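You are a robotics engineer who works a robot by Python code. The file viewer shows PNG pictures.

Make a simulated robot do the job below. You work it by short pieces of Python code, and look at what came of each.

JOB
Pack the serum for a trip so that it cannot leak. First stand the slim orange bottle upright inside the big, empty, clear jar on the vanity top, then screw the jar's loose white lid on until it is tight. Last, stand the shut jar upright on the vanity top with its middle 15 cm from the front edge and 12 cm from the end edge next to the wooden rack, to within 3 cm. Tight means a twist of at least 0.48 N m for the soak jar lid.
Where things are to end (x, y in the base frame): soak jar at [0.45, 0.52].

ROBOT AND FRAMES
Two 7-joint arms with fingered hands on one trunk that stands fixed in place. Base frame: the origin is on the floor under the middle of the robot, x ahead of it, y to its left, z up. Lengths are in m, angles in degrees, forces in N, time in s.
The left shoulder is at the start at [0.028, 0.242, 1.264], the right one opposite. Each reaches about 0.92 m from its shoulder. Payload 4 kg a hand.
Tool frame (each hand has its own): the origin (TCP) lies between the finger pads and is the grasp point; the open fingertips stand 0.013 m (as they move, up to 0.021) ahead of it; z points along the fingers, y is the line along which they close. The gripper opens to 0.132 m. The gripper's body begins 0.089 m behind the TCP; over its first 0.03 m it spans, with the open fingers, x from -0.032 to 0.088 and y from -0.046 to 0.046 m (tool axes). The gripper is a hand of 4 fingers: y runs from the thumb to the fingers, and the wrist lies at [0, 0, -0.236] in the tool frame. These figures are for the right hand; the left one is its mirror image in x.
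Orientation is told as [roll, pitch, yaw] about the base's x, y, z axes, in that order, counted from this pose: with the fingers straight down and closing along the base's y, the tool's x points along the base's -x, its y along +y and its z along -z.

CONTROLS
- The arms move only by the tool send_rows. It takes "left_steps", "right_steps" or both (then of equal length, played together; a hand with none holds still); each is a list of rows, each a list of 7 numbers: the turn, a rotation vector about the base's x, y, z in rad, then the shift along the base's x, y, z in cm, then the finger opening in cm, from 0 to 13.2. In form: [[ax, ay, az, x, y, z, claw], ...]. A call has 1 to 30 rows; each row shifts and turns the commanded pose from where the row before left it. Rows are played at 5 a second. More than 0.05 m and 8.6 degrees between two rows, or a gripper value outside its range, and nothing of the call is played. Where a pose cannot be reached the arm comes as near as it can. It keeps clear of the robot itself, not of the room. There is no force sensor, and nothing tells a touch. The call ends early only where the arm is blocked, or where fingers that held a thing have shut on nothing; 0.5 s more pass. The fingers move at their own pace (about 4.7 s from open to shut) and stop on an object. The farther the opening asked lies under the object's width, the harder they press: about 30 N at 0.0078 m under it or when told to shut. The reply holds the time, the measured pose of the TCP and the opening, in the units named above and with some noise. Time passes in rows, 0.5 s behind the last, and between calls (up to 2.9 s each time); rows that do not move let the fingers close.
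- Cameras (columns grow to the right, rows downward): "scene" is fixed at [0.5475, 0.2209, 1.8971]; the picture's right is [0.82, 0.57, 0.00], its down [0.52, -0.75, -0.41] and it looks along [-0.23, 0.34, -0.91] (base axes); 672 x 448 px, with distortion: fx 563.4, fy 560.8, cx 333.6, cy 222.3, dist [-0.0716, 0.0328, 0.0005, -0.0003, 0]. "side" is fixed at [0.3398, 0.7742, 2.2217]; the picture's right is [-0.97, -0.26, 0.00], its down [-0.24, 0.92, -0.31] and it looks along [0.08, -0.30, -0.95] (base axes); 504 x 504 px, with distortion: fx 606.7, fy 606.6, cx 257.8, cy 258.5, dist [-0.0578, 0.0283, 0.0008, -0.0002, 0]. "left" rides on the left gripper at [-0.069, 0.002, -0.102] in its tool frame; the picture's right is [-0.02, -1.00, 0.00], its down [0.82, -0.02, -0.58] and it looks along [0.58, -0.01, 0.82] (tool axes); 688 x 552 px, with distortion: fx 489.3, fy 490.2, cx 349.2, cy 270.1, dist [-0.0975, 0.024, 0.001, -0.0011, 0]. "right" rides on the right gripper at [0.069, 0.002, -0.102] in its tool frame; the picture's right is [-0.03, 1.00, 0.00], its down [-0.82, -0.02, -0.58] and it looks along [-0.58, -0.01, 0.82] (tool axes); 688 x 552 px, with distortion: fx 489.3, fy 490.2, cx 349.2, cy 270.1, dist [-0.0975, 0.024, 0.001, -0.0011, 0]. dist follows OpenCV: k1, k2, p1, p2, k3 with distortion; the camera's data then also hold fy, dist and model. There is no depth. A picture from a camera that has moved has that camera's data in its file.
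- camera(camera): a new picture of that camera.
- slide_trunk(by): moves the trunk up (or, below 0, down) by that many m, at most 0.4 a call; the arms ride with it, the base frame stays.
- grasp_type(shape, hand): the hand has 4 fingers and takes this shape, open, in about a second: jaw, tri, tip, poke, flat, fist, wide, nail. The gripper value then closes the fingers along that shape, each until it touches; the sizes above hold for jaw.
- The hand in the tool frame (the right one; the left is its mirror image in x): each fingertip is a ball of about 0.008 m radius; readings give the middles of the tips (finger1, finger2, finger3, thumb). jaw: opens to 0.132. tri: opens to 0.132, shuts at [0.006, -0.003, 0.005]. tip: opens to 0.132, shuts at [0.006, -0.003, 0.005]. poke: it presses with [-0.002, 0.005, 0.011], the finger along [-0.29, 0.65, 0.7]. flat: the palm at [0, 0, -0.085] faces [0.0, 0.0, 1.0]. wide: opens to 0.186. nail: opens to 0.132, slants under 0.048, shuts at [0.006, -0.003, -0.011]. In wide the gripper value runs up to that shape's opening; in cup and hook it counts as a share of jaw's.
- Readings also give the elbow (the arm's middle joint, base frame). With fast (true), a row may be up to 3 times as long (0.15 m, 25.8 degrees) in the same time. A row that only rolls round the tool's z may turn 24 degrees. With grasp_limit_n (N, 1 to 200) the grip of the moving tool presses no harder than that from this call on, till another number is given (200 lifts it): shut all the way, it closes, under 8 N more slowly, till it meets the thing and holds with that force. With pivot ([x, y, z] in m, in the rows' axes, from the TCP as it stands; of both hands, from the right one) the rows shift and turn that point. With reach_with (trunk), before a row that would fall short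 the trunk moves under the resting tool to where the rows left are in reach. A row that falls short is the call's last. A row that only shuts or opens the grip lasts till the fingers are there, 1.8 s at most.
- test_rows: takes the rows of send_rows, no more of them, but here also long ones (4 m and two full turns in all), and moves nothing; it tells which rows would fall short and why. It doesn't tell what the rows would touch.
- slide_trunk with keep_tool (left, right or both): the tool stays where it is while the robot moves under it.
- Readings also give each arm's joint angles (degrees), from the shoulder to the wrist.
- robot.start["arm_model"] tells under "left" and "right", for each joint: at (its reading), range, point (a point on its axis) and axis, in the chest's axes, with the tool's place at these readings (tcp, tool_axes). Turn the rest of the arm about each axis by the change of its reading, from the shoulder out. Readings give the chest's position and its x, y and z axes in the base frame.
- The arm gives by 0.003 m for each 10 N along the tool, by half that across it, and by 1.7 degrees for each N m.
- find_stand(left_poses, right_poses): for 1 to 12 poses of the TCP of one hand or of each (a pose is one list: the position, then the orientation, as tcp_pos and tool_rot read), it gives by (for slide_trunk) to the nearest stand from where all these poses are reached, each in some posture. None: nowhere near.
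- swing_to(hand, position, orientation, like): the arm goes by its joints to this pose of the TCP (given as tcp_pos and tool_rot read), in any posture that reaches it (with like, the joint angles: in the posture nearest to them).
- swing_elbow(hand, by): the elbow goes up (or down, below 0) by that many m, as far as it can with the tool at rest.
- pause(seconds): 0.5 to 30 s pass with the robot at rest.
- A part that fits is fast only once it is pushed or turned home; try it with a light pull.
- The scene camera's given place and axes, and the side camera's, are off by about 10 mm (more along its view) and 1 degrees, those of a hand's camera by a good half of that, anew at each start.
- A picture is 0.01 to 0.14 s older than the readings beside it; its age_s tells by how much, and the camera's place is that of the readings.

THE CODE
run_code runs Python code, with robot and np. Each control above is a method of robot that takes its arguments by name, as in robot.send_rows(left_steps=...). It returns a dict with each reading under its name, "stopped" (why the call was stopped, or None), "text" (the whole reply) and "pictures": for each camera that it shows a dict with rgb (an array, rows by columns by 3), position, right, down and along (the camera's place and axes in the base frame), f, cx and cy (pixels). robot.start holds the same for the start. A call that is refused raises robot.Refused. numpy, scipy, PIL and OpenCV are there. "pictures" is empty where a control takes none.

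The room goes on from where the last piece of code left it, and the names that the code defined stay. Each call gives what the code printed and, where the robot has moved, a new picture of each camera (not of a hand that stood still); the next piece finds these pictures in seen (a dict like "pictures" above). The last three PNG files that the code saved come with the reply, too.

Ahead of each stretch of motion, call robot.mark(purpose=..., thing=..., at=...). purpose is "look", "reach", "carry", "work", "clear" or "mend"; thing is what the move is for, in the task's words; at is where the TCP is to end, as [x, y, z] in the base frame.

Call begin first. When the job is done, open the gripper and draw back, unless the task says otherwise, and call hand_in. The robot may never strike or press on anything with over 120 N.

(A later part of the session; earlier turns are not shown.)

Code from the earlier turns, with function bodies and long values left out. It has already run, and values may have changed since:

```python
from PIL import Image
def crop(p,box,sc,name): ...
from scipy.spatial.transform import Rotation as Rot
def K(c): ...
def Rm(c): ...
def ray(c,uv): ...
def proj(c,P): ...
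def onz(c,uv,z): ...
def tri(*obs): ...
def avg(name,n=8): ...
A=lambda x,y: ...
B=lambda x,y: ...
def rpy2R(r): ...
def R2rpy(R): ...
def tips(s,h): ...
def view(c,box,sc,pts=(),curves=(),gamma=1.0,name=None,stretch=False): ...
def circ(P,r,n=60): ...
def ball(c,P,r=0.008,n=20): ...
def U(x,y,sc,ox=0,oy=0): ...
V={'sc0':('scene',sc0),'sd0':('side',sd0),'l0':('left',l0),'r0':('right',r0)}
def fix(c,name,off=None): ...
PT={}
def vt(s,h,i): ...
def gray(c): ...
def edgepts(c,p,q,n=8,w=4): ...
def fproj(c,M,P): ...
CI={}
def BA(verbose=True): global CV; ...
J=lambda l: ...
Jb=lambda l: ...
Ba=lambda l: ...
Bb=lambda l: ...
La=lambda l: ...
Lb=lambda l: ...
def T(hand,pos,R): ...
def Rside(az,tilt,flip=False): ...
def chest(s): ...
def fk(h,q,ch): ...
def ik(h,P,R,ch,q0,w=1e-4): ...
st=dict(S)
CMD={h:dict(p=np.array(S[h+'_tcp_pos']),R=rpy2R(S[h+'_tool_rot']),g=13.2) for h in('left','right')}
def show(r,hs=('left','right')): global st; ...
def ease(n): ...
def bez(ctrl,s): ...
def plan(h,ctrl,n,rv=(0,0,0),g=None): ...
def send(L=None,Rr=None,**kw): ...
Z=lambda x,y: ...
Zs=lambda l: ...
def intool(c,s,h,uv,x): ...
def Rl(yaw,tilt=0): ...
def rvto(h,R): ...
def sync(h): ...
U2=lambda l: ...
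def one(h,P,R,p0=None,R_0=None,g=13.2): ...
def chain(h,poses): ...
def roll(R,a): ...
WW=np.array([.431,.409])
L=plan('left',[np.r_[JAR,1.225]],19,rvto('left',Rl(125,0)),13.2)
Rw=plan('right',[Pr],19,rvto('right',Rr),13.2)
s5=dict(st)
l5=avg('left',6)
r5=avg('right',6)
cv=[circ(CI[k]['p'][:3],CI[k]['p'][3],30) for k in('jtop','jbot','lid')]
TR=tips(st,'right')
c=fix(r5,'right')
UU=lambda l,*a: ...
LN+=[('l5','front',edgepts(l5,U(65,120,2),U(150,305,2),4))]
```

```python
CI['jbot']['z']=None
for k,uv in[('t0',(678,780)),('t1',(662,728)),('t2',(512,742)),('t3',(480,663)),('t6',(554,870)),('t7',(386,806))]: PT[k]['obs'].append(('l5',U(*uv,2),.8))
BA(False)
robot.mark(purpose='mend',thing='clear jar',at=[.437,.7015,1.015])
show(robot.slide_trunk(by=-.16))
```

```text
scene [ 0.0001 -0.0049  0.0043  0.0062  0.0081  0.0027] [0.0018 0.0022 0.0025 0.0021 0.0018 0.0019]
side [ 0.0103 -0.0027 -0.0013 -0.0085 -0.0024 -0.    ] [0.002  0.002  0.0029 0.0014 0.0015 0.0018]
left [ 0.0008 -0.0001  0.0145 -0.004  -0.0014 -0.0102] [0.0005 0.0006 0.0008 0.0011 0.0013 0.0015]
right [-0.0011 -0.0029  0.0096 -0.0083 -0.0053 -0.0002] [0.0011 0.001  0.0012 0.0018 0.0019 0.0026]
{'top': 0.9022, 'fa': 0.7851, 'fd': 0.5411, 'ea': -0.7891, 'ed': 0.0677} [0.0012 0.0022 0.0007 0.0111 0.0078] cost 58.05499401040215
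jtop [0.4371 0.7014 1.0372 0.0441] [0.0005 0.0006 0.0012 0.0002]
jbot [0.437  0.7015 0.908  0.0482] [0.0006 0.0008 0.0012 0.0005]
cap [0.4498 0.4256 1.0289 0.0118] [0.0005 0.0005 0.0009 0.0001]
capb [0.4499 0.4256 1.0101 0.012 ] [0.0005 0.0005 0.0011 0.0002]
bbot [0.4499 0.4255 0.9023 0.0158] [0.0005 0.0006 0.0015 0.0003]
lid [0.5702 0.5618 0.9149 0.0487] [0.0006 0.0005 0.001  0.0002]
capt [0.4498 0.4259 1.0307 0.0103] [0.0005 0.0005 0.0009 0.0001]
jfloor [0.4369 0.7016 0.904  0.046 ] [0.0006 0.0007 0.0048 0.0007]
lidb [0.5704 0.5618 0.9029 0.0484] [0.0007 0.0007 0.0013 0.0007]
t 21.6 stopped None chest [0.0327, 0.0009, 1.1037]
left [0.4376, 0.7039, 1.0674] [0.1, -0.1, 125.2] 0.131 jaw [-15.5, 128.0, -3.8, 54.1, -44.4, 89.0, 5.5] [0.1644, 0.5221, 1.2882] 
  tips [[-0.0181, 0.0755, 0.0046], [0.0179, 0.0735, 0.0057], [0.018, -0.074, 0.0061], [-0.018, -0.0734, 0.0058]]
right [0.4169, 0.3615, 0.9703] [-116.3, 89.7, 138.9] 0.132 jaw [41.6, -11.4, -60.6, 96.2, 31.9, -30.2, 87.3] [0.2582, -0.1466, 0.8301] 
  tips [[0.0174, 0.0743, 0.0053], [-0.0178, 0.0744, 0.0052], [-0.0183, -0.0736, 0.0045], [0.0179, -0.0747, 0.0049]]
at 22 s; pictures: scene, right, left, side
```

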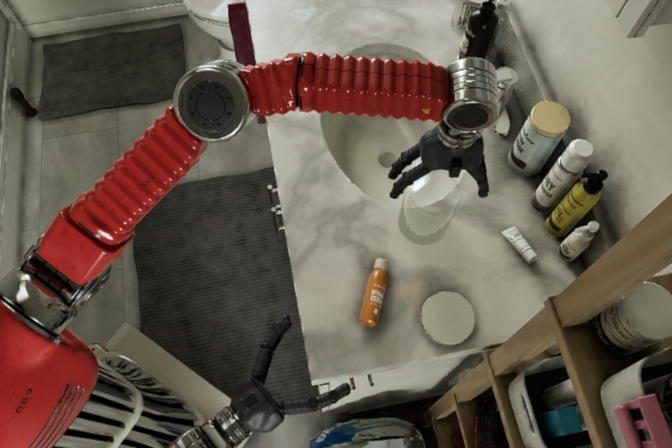

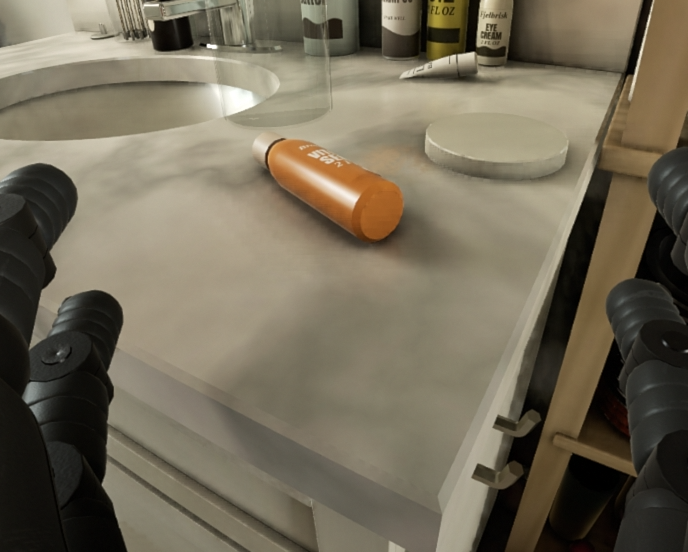

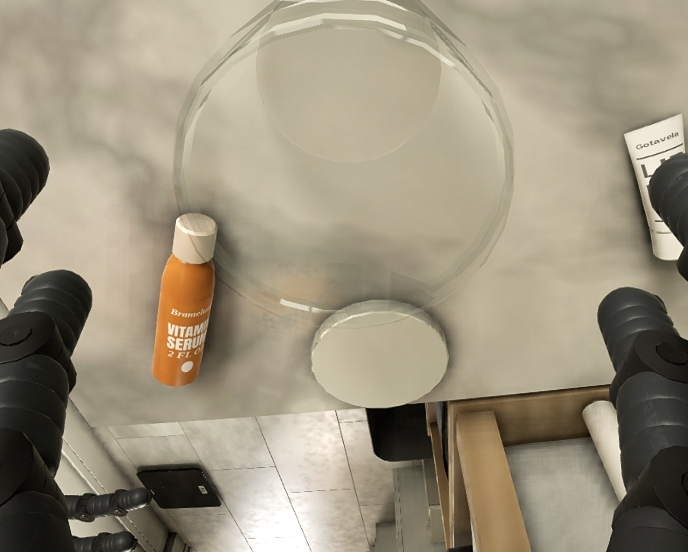

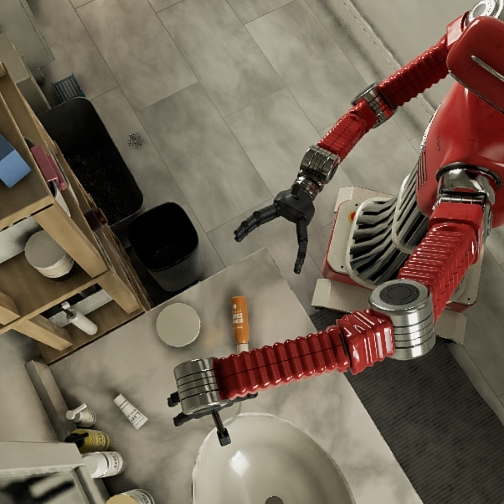

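```python
sync('left');sync('right');s6=dict(st);l6=avg('left',6);r6=avg('right',6)
Rr=Rside(75,0);W=np.r_[WW,.947]
for az,P in[(55,(.53,.37)),(60,(.51,.385)),(60,(.53,.39)),(65,(.50,.40)),(65,(.52,.41)),(70,(.50,.42))]:
  Ri=roll(Rside(az,0),-65)
  poses=[(W+.015*Rr[:,2],Rr),(W+.015*Rr[:,2]+[0,0,.03],Rr),(np.array([*P,1.005]),Ri),(W+.015*Rr[:,2]+[0,0.015,.03],Rr),(W+.015*Rr[:,2]+[0,.015,0],Rr),(W-.1*Rr[:,2],Rr)]
  print(az,P,robot.test_rows(right_steps=chain('right',poses))['text'].split('right fingertips')[0])
cv=[circ(CI[k]['p'][:3],CI[k]['p'][3],30) for k in('jtop','jfloor','lid','lidb')]
BB=np.array([.4588,.4705,.9185]);BT=np.array([.4143,.589,.9185])
view(fix(l6,'left'),(140,0,540,420),3,[BB,BT],cv,1,'a.png',stretch=True)
view(fix(r6,'right'),(200,0,600,260),3,[BB,BT],cv,1,'b.png')
```

```text
55 (0.53, 0.37) every row is in reach

60 (0.51, 0.385) every row is in reach

60 (0.53, 0.39) every row is in reach

65 (0.5, 0.4) every row is in reach

65 (0.52, 0.41) every row is in reach

70 (0.5, 0.42) every row is in reach
at 22 s; pictures: scene, side, a.png, b.png
```

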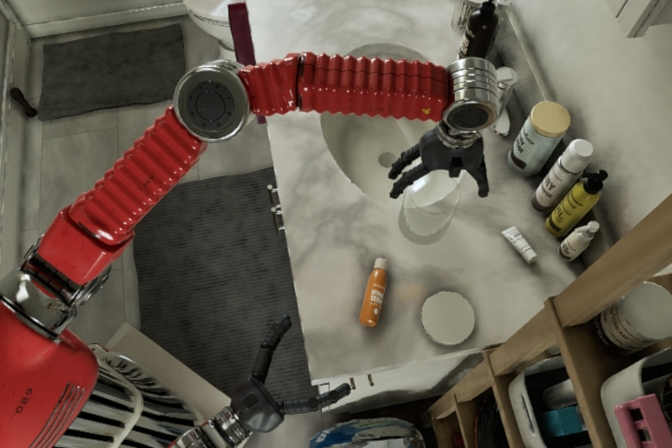

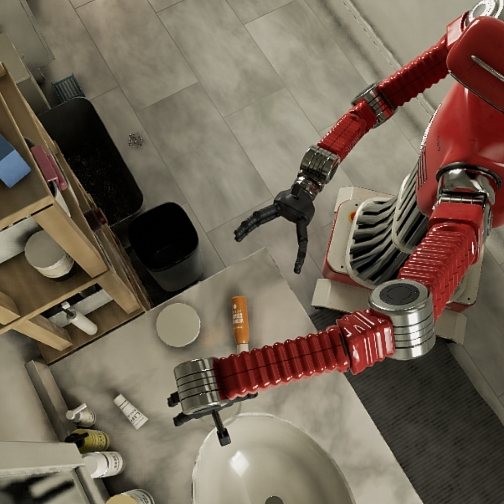

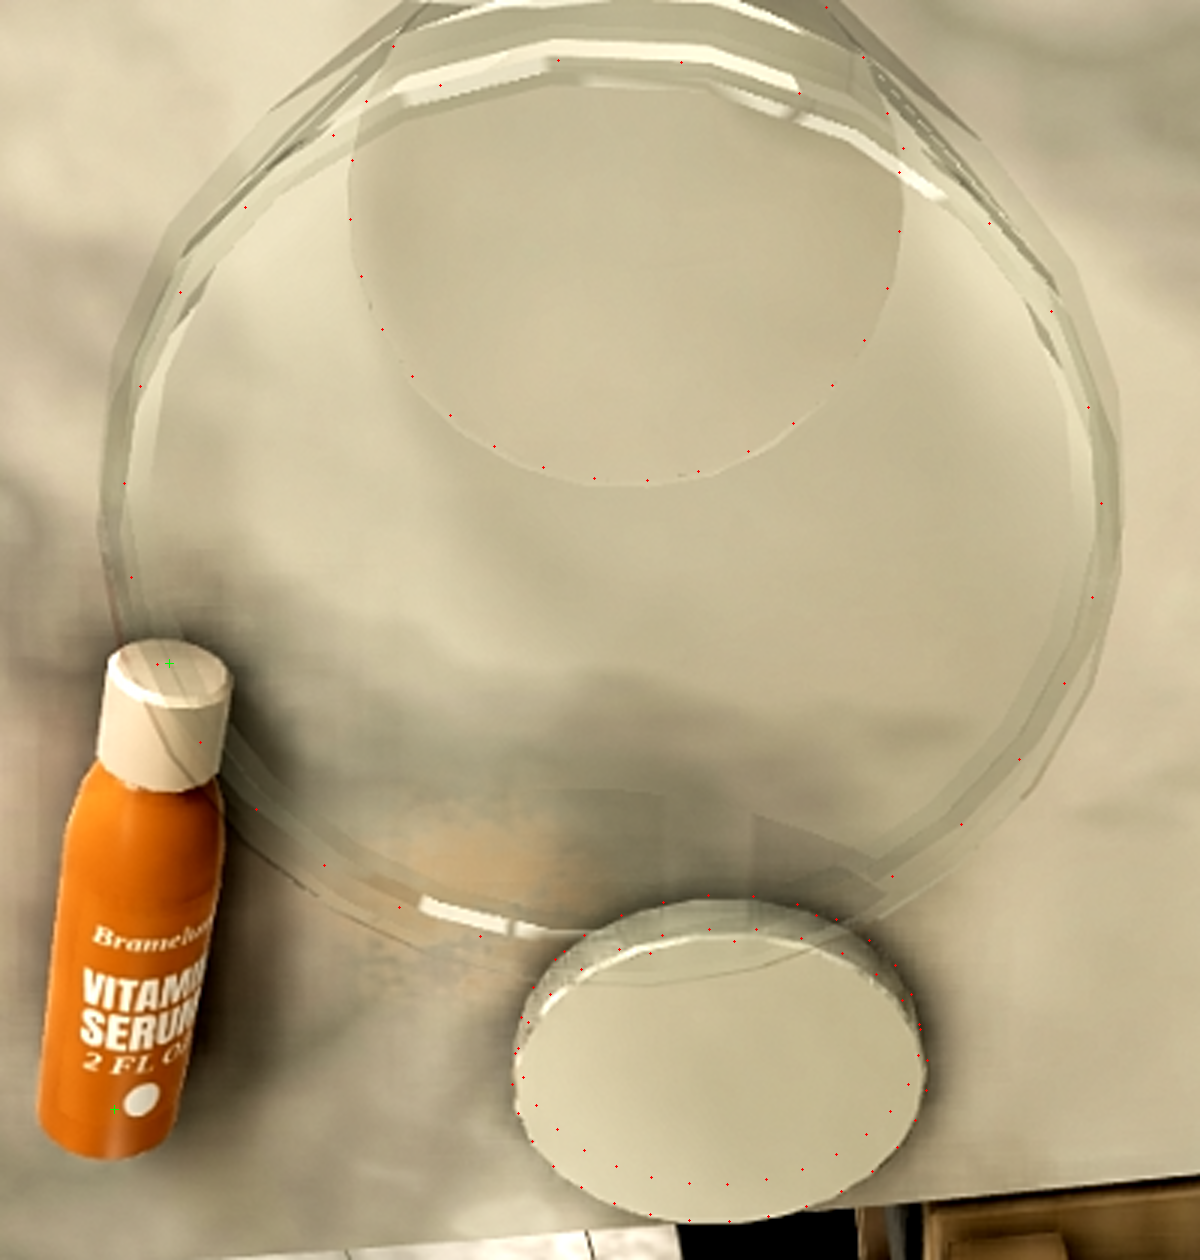

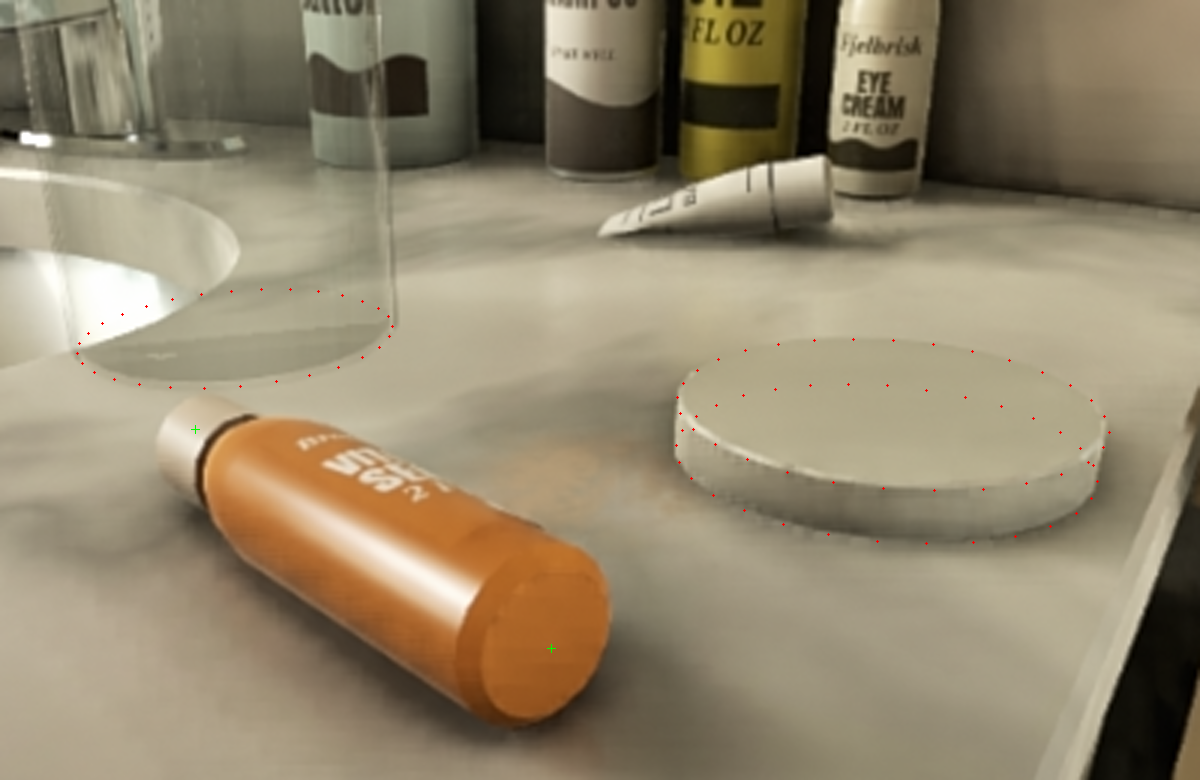

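```python
JAR=np.array([.4371,.7013])
rows=plan('left',[np.r_[JAR,1.016]],6,g=11.0)+[[0,0,0,0,0,0,0]]*2
r=send(rows,grasp_limit_n=25)
s7=dict(st);l7=avg('left',4)
```

```text
left cmd [0.4371 0.7013 1.016 ] [  0.   0. 125.]
t 24.9 stopped None chest [0.0332, 0.0009, 1.1035]
left [0.4379, 0.7, 1.0169] [0.1, -0.1, 125.2] 0.0776 jaw [-14.6, 125.1, -6.0, 61.3, -46.3, 82.2, 8.5] [0.1568, 0.5349, 1.2769] 
  tips [[-0.018, 0.0477, 0.0051], [0.0173, 0.0457, 0.0046], [0.0183, -0.0466, 0.005], [-0.0184, -0.0495, 0.0054]]
["left joints allow a turn about the tool's z of: [190.0, -180.0]"]
at 25 s; pictures: scene, right, left, side
```

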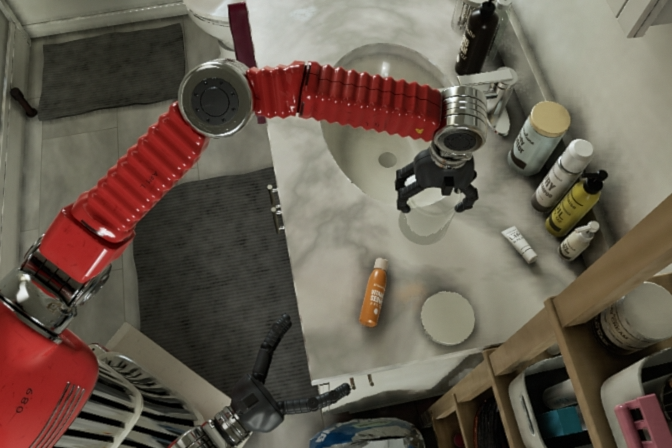

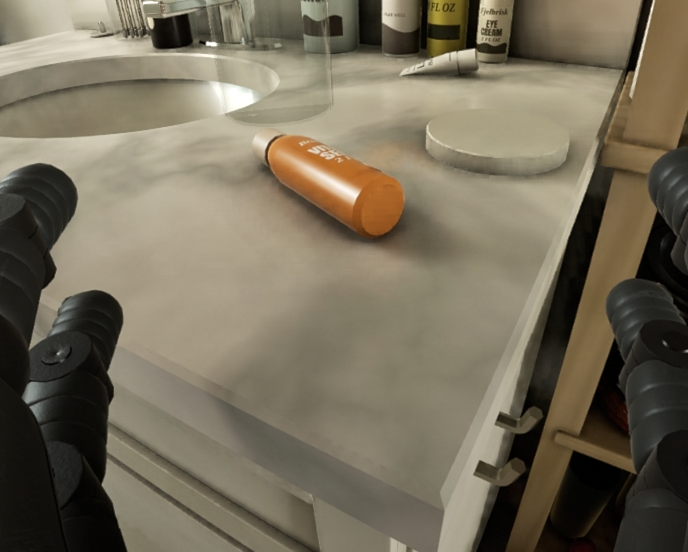

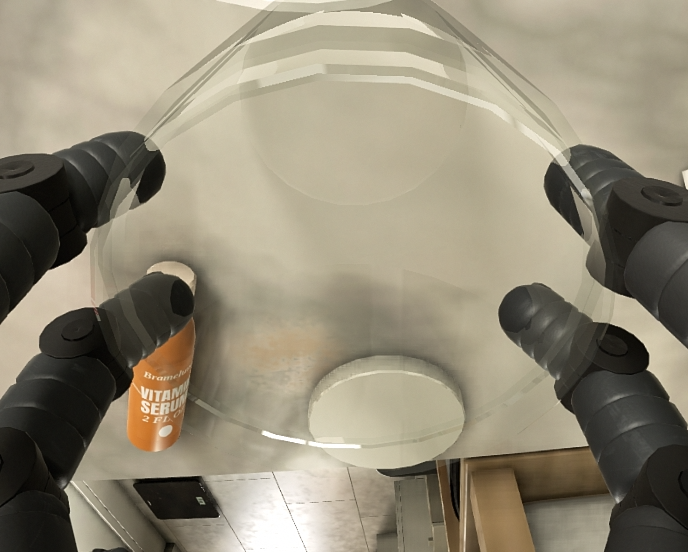

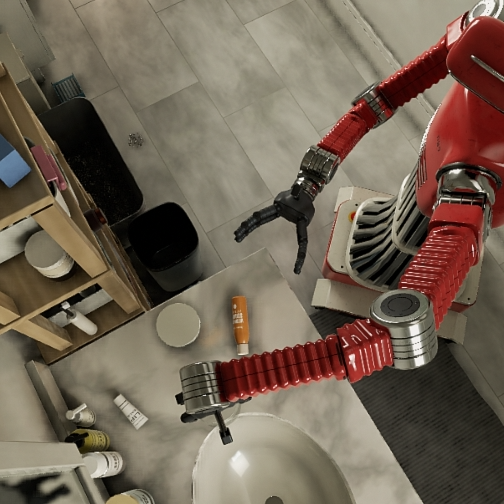

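```python
WW=np.array([.430,.411]);sync('left');sync('right');p0=CMD['left']['p'];print(st['right_tcp_pos'])
PL=np.r_[WW,1.0169]
robot.mark(purpose='mend',thing='clear jar',at=list(map(float,PL)))
up=np.array([0,0,1.])
L=plan('left',[p0+.07*up,p0+.07*up,p0+.07*up,PL+.08*up,PL+.08*up,PL+.08*up,PL+.08*up,PL+.008*up],22,(0,0,-35),0)
P=p0+np.cumsum(np.array(L)[:,3:6],0)/100
seg=np.linspace(BB,BT,30)
print(np.c_[P,[np.linalg.norm(seg[:,:2]-p[:2],axis=1).min()-.048-.016 for p in P],P[:,2]-p0[2]])
Rw=plan('right',[np.r_[WW,.9455]+.005*Rr[:,2]],22,g=13.2)
print(robot.test_rows(left_steps=L,right_steps=Rw)['text'])
```

```text
[0.4171, 0.3628, 0.9697]
[[ 0.4379  0.7     1.0193  0.0495  0.0024]
 [ 0.4379  0.7     1.0262  0.0495  0.0093]
 [ 0.4379  0.6999  1.0371  0.0494  0.0202]
 [ 0.4379  0.6993  1.0517  0.0488  0.0348]
 [ 0.4377  0.6937  1.0682  0.0433  0.0513]
 [ 0.4373  0.6765  1.0785  0.0265  0.0616]
 [ 0.4367  0.6544  1.0834  0.0051  0.0665]
 [ 0.436   0.6302  1.0863 -0.0175  0.0694]
 [ 0.4353  0.6045  1.0884 -0.0379  0.0715]
 [ 0.4346  0.5778  1.09   -0.049   0.0731]
 [ 0.4338  0.5507  1.0913 -0.0591  0.0744]
 [ 0.4331  0.5236  1.0924 -0.0582  0.0755]
 [ 0.4324  0.497   1.0933 -0.0485  0.0764]
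 [ 0.4316  0.4712  1.0938 -0.0388  0.0769]
 [ 0.431   0.4468  1.0937 -0.0274  0.0768]
 [ 0.4304  0.4243  1.0914 -0.0097  0.0745]
 [ 0.43    0.4118  1.0773  0.0013  0.0604]
 [ 0.43    0.411   1.0597  0.0021  0.0428]
 [ 0.43    0.411   1.0451  0.0021  0.0282]
 [ 0.43    0.411   1.0342  0.0021  0.0173]
 [ 0.43    0.411   1.0273  0.0021  0.0104]
 [ 0.43    0.411   1.0249  0.0021  0.008 ]]
every row is in reach
left fingertips at the last pose, as now bent (base frame): [[0.384, 0.429, 1.018], [0.385, 0.393, 1.018], [0.478, 0.393, 1.018], [0.48, 0.43, 1.018]]
right fingertips at the last pose, as now bent (base frame): [[0.504, 0.4, 0.962], [0.504, 0.4, 0.926], [0.361, 0.438, 0.927], [0.361, 0.438, 0.963]]
at 25 s; pictures: scene, side
```

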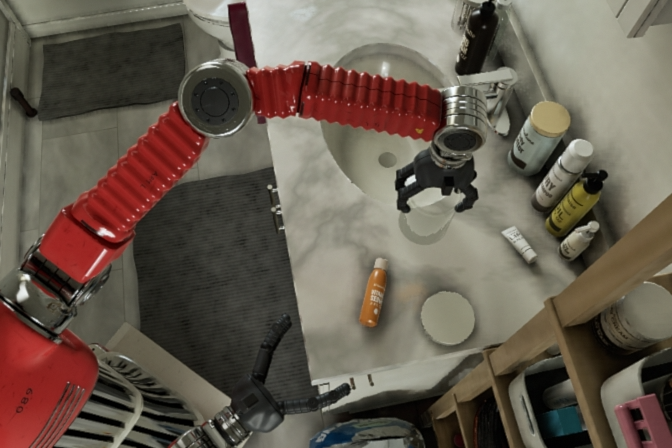

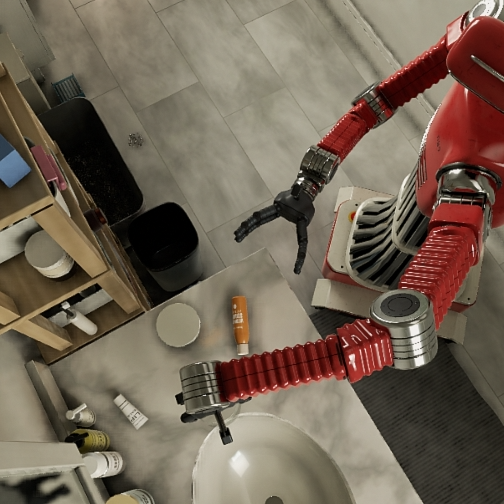

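```python
r=send(L[:3],Rw[:3]);l8=avg('left',4)
d=np.clip(128+3*(l8['f32']-l7['f32']),0,255).astype(np.uint8);Image.fromarray(d).save('a.png')
```

```text
left cmd [0.4379 0.6999 1.0371] [  0.       0.     121.2255]
right cmd [0.4178 0.3655 0.9685] [105.  90.   0.]
t 26.0 stopped None chest [0.0332, 0.0012, 1.1035]
left [0.438, 0.7001, 1.0361] [0.3, 0.1, 121.3] 0.0777 jaw [-14.9, 126.0, -4.5, 58.8, -46.1, 85.1, 3.8] [0.1588, 0.5334, 1.2816] 
  tips [[-0.018, 0.0477, 0.0051], [0.0173, 0.0457, 0.0046], [0.0183, -0.0466, 0.005], [-0.0184, -0.0495, 0.0054]]
right [0.4177, 0.3638, 0.9663] [-100.8, 89.6, 154.2] 0.132 jaw [41.5, -11.6, -60.7, 95.6, 32.0, -29.8, 87.1] [0.2555, -0.1443, 0.8308] 
  tips [[0.0174, 0.0743, 0.0053], [-0.0178, 0.0744, 0.0052], [-0.0183, -0.0736, 0.0045], [0.0179, -0.0747, 0.0049]]
["left joints allow a turn about the tool's z of: [180.0, -190.0]", "right joints allow a turn about the tool's z of: [0.0, -280.0]"]
at 26 s; pictures: scene, left, side, a.png
```

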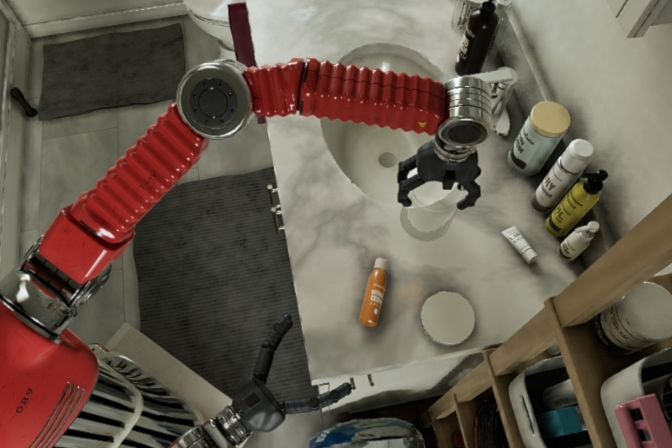

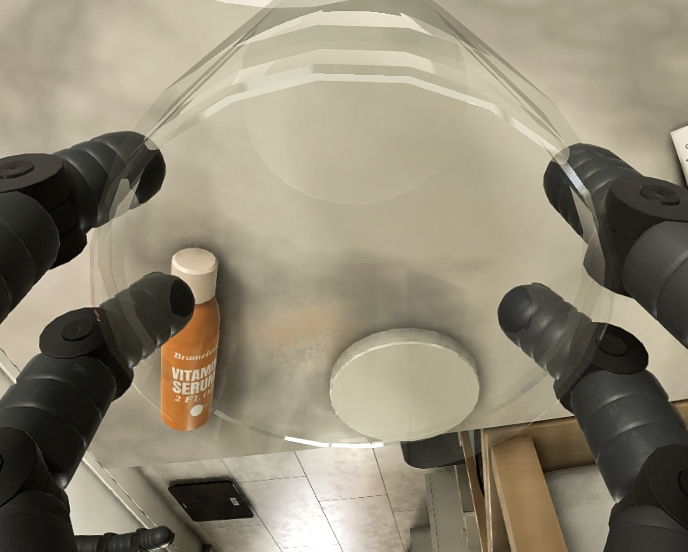

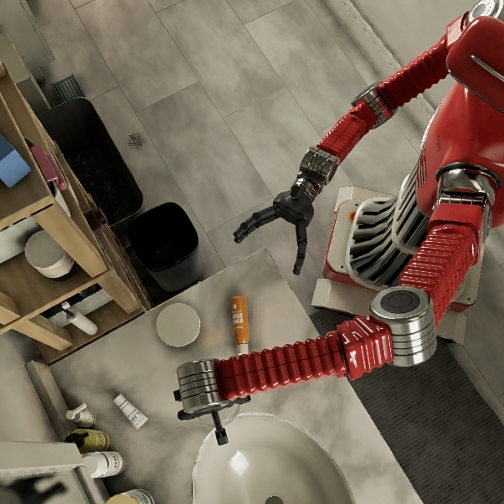

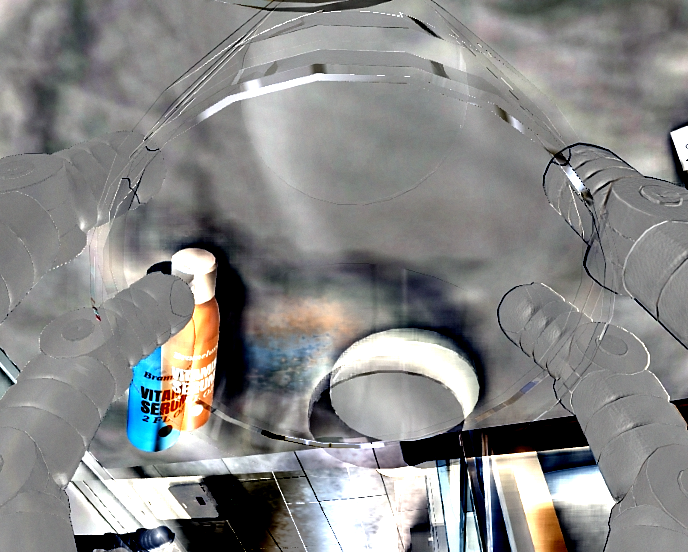

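```python
r=send(L[3:],Rw[3:]);l9=avg('left',4);r9=avg('right',4);s9=dict(st)
pl=np.array(st['left_tcp_pos']);jb=np.r_[pl[:2],pl[2]-1.0169+.904]
view(fix(r9,'right'),(0,0,688,552),2,[jb],[circ(jb,.0475,40),circ(jb+[0,0,.04],.0475,40)],.9,'a.png')
```

```text
left cmd [0.43   0.411  1.0249] [ 0.  0. 90.]
right cmd [0.4313 0.4158 0.9455] [105.  90.   0.]
t 30.3 stopped None chest [0.0346, 0.0014, 1.1033]
left [0.4304, 0.4116, 1.0212] [0.2, 0.2, 89.7] 0.0777 jaw [-2.9, 131.0, 9.3, 109.7, -52.0, 74.5, 21.3] [0.1234, 0.5054, 1.3301] 
  tips [[-0.018, 0.0477, 0.0051], [0.0173, 0.0457, 0.0046], [0.0183, -0.0466, 0.005], [-0.0184, -0.0495, 0.0054]]
right [0.432, 0.4138, 0.9434] [-98.1, 89.7, 157.0] 0.132 jaw [51.3, -14.8, -70.1, 81.7, 24.4, -18.1, 103.6] [0.2934, -0.1245, 0.8672] 
  tips [[0.0174, 0.0743, 0.0053], [-0.0178, 0.0744, 0.0052], [-0.0183, -0.0736, 0.0045], [0.0179, -0.0747, 0.0049]]
["left joints allow a turn about the tool's z of: [200.0, -160.0]", "right joints allow a turn about the tool's z of: [0.0, -220.0]"]
at 30 s; pictures: scene, right, left, side, a.png
```

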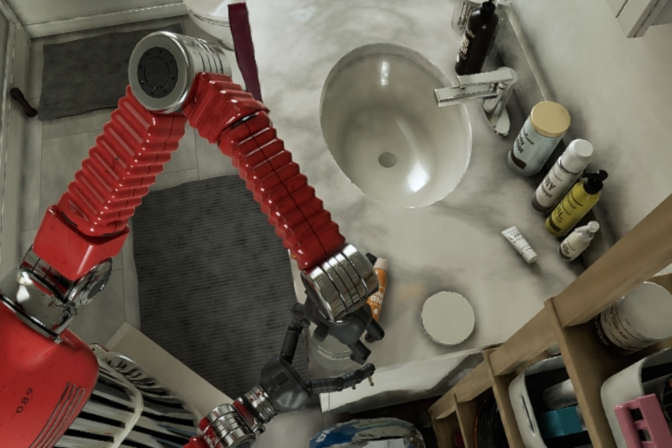

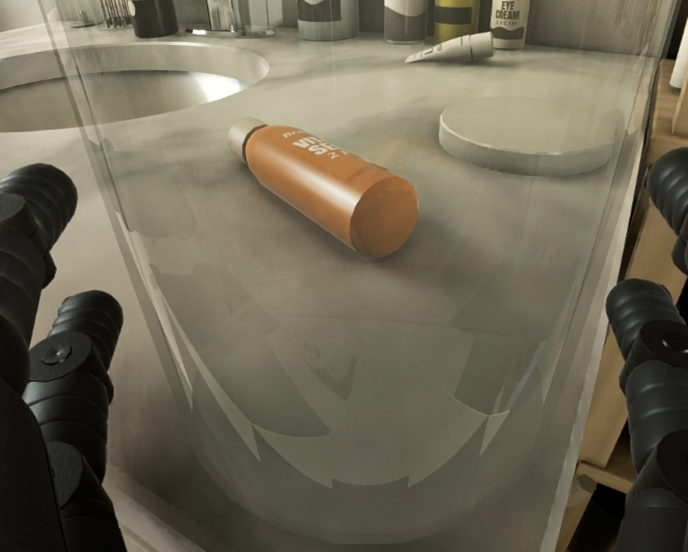

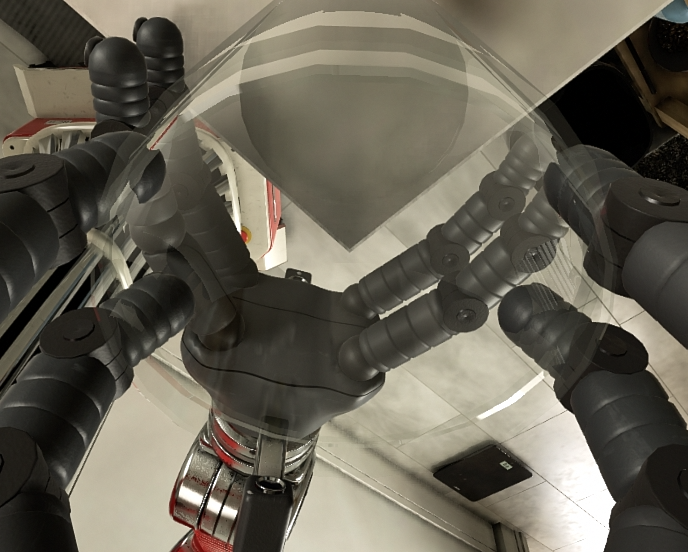

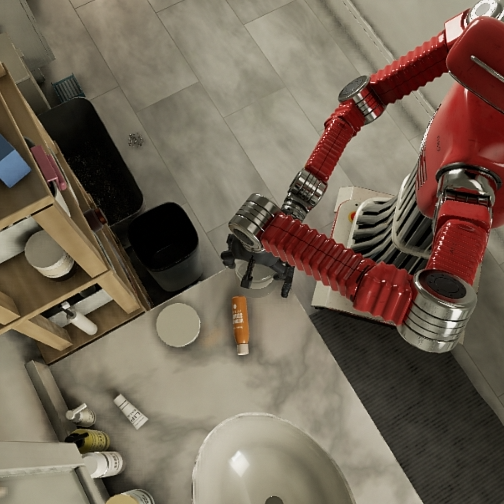

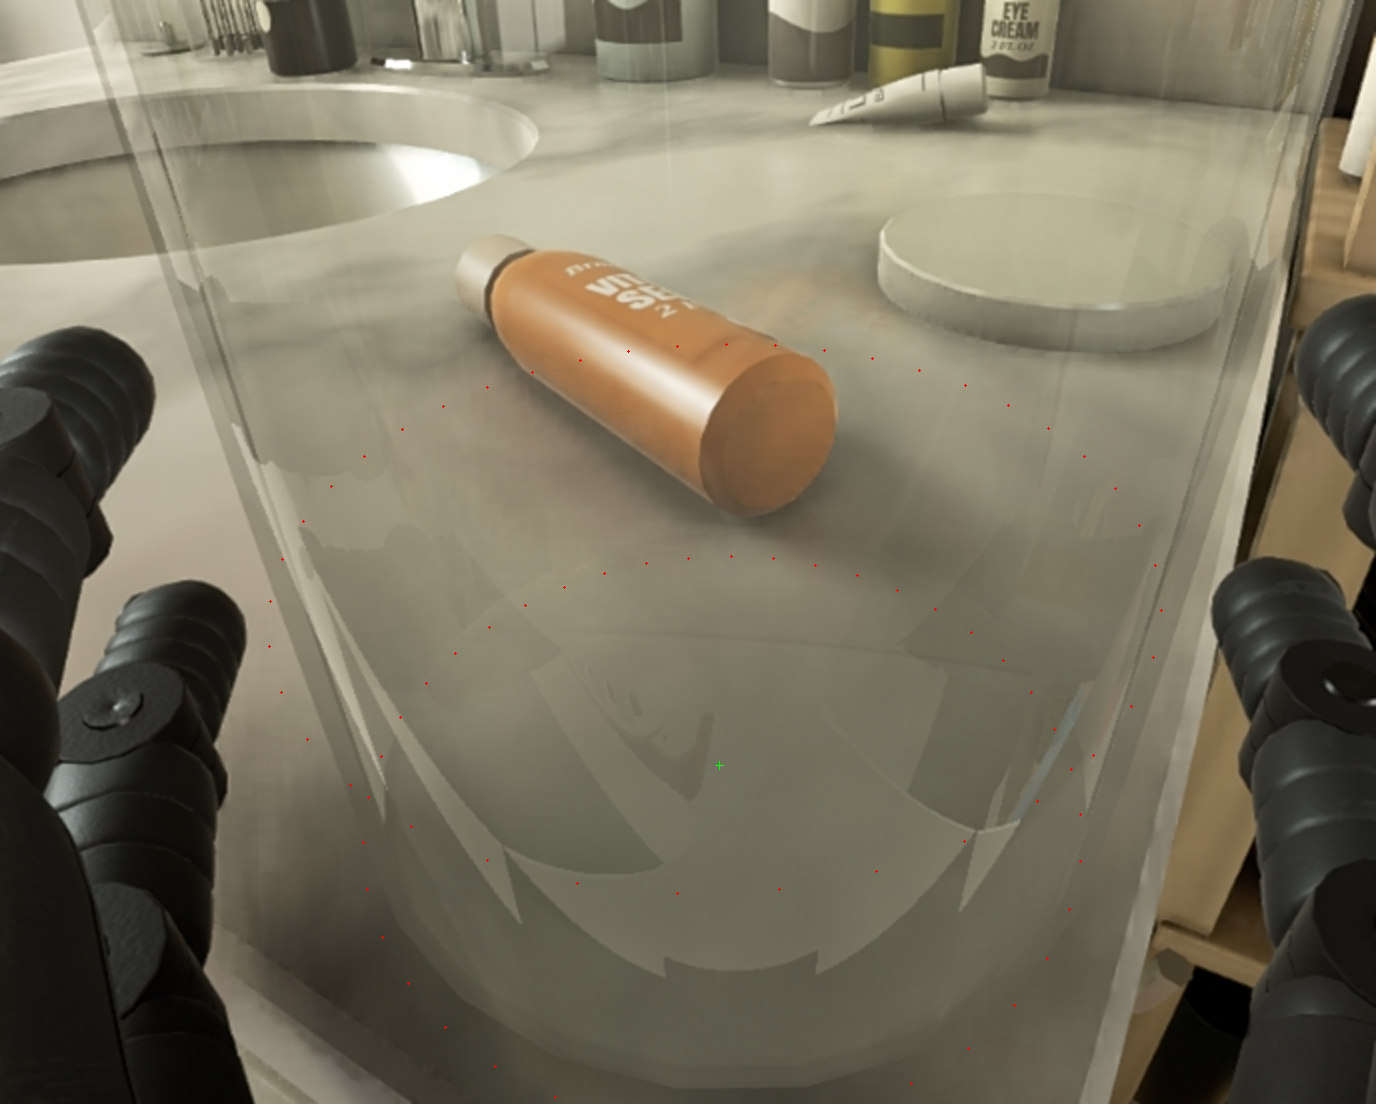

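```python
robot.mark(purpose='mend',thing='clear jar',at=[.4325,.4158,.944])
L=[[0,0,0,0,0,-.14,0]]*3+[[0,0,0,0,0,0,0]]*2
Rw=[[0,0,0,.02,.07,.02,11.5]]*3+[[0,0,0,0,0,0,0]]*2
r=send(L,Rw,grasp_limit_n=25);l10=avg('left',4);r10=avg('right',4);s10=dict(st)
print(tips(st,'right'))
```

```text
left cmd [0.43   0.411  1.0207] [ 0.  0. 90.]
right cmd [0.4319 0.4179 0.9461] [105.  90.   0.]
t 33.7 stopped None chest [0.0345, 0.0013, 1.1033]
left [0.4299, 0.4121, 1.0199] [0.3, 0.3, 89.7] 0.0777 jaw [-3.1, 130.8, 9.2, 109.7, -52.1, 74.4, 21.2] [0.1265, 0.5074, 1.3266] 
  tips [[-0.018, 0.0477, 0.0051], [0.0173, 0.0457, 0.0046], [0.0183, -0.0466, 0.005], [-0.0184, -0.0495, 0.0054]]
right [0.4306, 0.4174, 0.9454] [-98.5, 89.7, 156.7] 0.0846 jaw [51.6, -15.4, -70.1, 81.0, 24.5, -18.0, 103.5] [0.29, -0.1226, 0.8721] 
  tips [[0.0182, 0.0515, 0.0054], [-0.0176, 0.0516, 0.0053], [-0.018, -0.0484, 0.0047], [0.0171, -0.0492, 0.0055]]
["left joints allow a turn about the tool's z of: [200.0, -160.0]", "right joints allow a turn about the tool's z of: [0.0, -220.0]"]
[[0.4819 0.4094 0.9633]
 [0.4818 0.4094 0.9275]
 [0.3849 0.4343 0.9277]
 [0.3845 0.4352 0.9628]]
at 34 s; pictures: scene, right, side
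```

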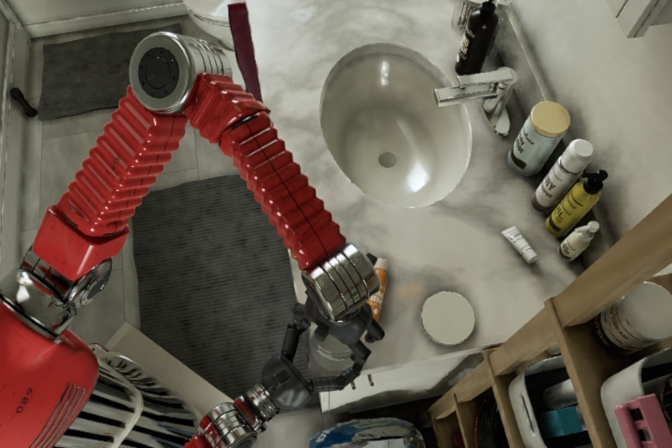

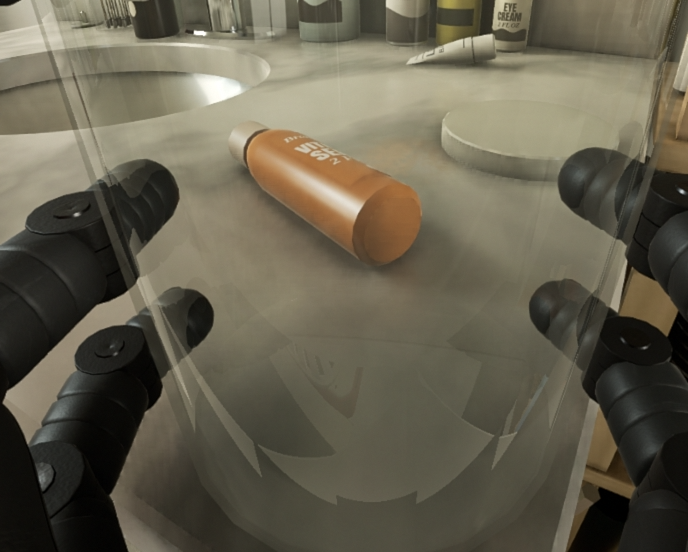

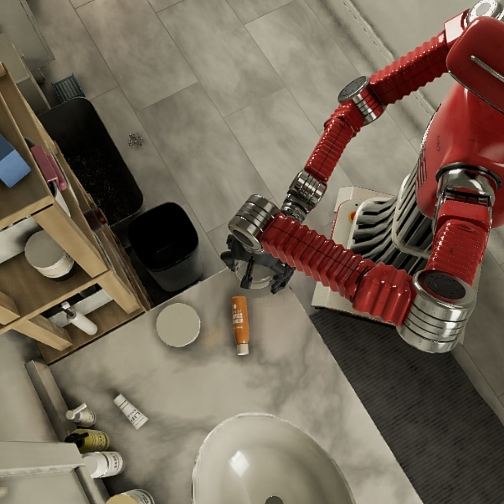

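```python
def hold(h,n,g=None): return [[0,0,0,0,0,0,float(CMD[h]['g'] if g is None else g)] for i in range(n)]
BB=np.array([.4583,.4712,.9198]);ub=np.array([-.350,.937,0]);ub/=np.linalg.norm(ub)
Pb=BB+.098*ub
p0=CMD['left']['p'];Pa=np.r_[Pb[:2],.985]
L=hold('left',1,10.8)+plan('left',[p0+.075*up,p0+.075*up,p0+.075*up,Pa+.12*up,Pa+.1*up,Pa],15,(0,0,20.5),10.8)
P=p0+np.cumsum(np.array(L)[:,3:6],0)/100
for i in range(7,len(L)): L[i][6]=5.6
print(P)
Ri=roll(Rside(60,0),-62);Pi=np.array([.52,.388,.997]);q0=CMD['right']['p']
Rw=hold('right',10,0)+plan('right',[q0+.04*up,Pi],12,rvto('right',Ri),0)
L=L+hold('left',len(Rw)-len(L),5.6)
# clearance of jar bottom edge and fingers over the top
R_=CMD['right']['R'];p=q0.copy();t=np.linspace(0,6.28,30)
for w in Rw[10:]:
    R_=Rot.from_rotvec(w[:3]).as_matrix()@R_;p=p+np.array(w[3:6])/100
    Q=np.r_[np.c_[-.039+0*t,.0475*np.cos(t),.0475*np.sin(t)-.005],[[-.027,-.066,-.02],[-.027,.066,-.02]]]@R_.T+p
    print(round(Q[:,2].min(),4),end=' ')
print(robot.test_rows(left_steps=L,right_steps=Rw)['text'])
```

```text
[[0.43   0.411  1.0207]
 [0.43   0.411  1.0244]
 [0.43   0.411  1.0347]
 [0.43   0.4111 1.0506]
 [0.4299 0.4124 1.0711]
 [0.4294 0.426  1.0894]
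 [0.4284 0.4521 1.0939]
 [0.4273 0.4802 1.0929]
 [0.4262 0.5084 1.0879]
 [0.4251 0.5343 1.077 ]
 [0.4244 0.5526 1.058 ]
 [0.4241 0.5604 1.0353]
 [0.424  0.5625 1.0149]
 [0.424  0.563  0.999 ]
 [0.424  0.563  0.9887]
 [0.424  0.563  0.985 ]]
0.9074 0.91 0.9144 0.9196 0.924 0.9273 0.9287 0.9283 0.9275 0.9267 0.9262 0.926 every row is in reach
left fingertips at the last pose, as now bent (base frame): [[0.375, 0.564, 0.978], [0.388, 0.53, 0.978], [0.475, 0.563, 0.978], [0.464, 0.598, 0.978]]
right fingertips at the last pose, as now bent (base frame): [[0.53, 0.386, 1.05], [0.558, 0.371, 1.033], [0.517, 0.394, 0.945], [0.489, 0.41, 0.961]]
at 34 s; pictures: scene, side
```

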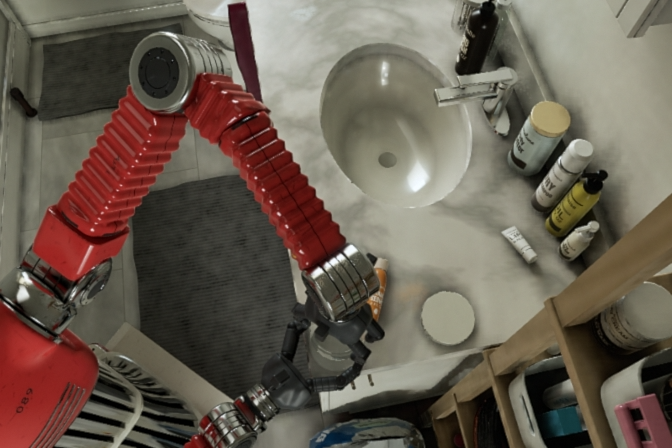

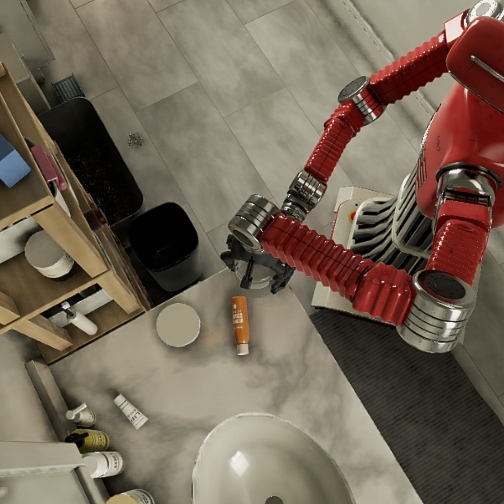

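```python
robot.mark(purpose='mend',thing='slim orange bottle',at=list(map(float,Pb+[0,0,.004])))
r=send(L[:16]);Rroll=Rw[10:]
l11=avg('left',6);r11=avg('right',4);s11=dict(st)
Image.fromarray(np.clip(128+3*(r11['f32']-r10['f32']),0,255).astype(np.uint8)).save('a.png')
def circ3(P,u,r,n=24):
    a=np.cross(u,[.01,.02,1]);a/=np.linalg.norm(a);b=np.cross(u,a);t=np.linspace(0,2*np.pi,n,endpoint=False);return P+r*(np.outer(np.cos(t),a)+np.outer(np.sin(t),b))
def bott(B0,u): return [circ3(B0+s*u,u,r_) for s,r_ in[(0,.014),(.004,.0163),(.085,.0163),(.1065,.012),(.1255,.0118),(.1273,.0103)]]
def tool(h,s=None):
    s=st if s is None else s;return np.array(s[h+'_tcp_pos']),rpy2R(s[h+'_tool_rot'])
JIN=np.array([-.039,.0013,-.005])
def jarc(s=None):
    p,R=tool('right',s);b=p+R@JIN;return [circ3(b,R[:,0],.046,30),circ3(b+.135*R[:,0],R[:,0],.044,40)]
view(fix(l11,'left'),(0,0,688,552),2,[],bott(BB,ub)+jarc(),1,'b.png')
```

```text
left cmd [0.424 0.563 0.985] [  0.    0.  110.5]
t 38.6 stopped None chest [0.0345, 0.0014, 1.1033]
left [0.4252, 0.563, 0.9831] [0.3, 0.1, 110.6] 0.0563 jaw [0.9, 121.7, -5.4, 94.7, -58.5, 76.8, 21.8] [0.104, 0.5457, 1.2809] 
  tips [[-0.0186, 0.0354, 0.0048], [0.0181, 0.0352, 0.0055], [0.0174, -0.0362, 0.0053], [-0.0191, -0.0357, 0.0052]]
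["left joints allow a turn about the tool's z of: [200.0, -170.0]"]
at 39 s; pictures: scene, right, left, side, a.png, b.png
```

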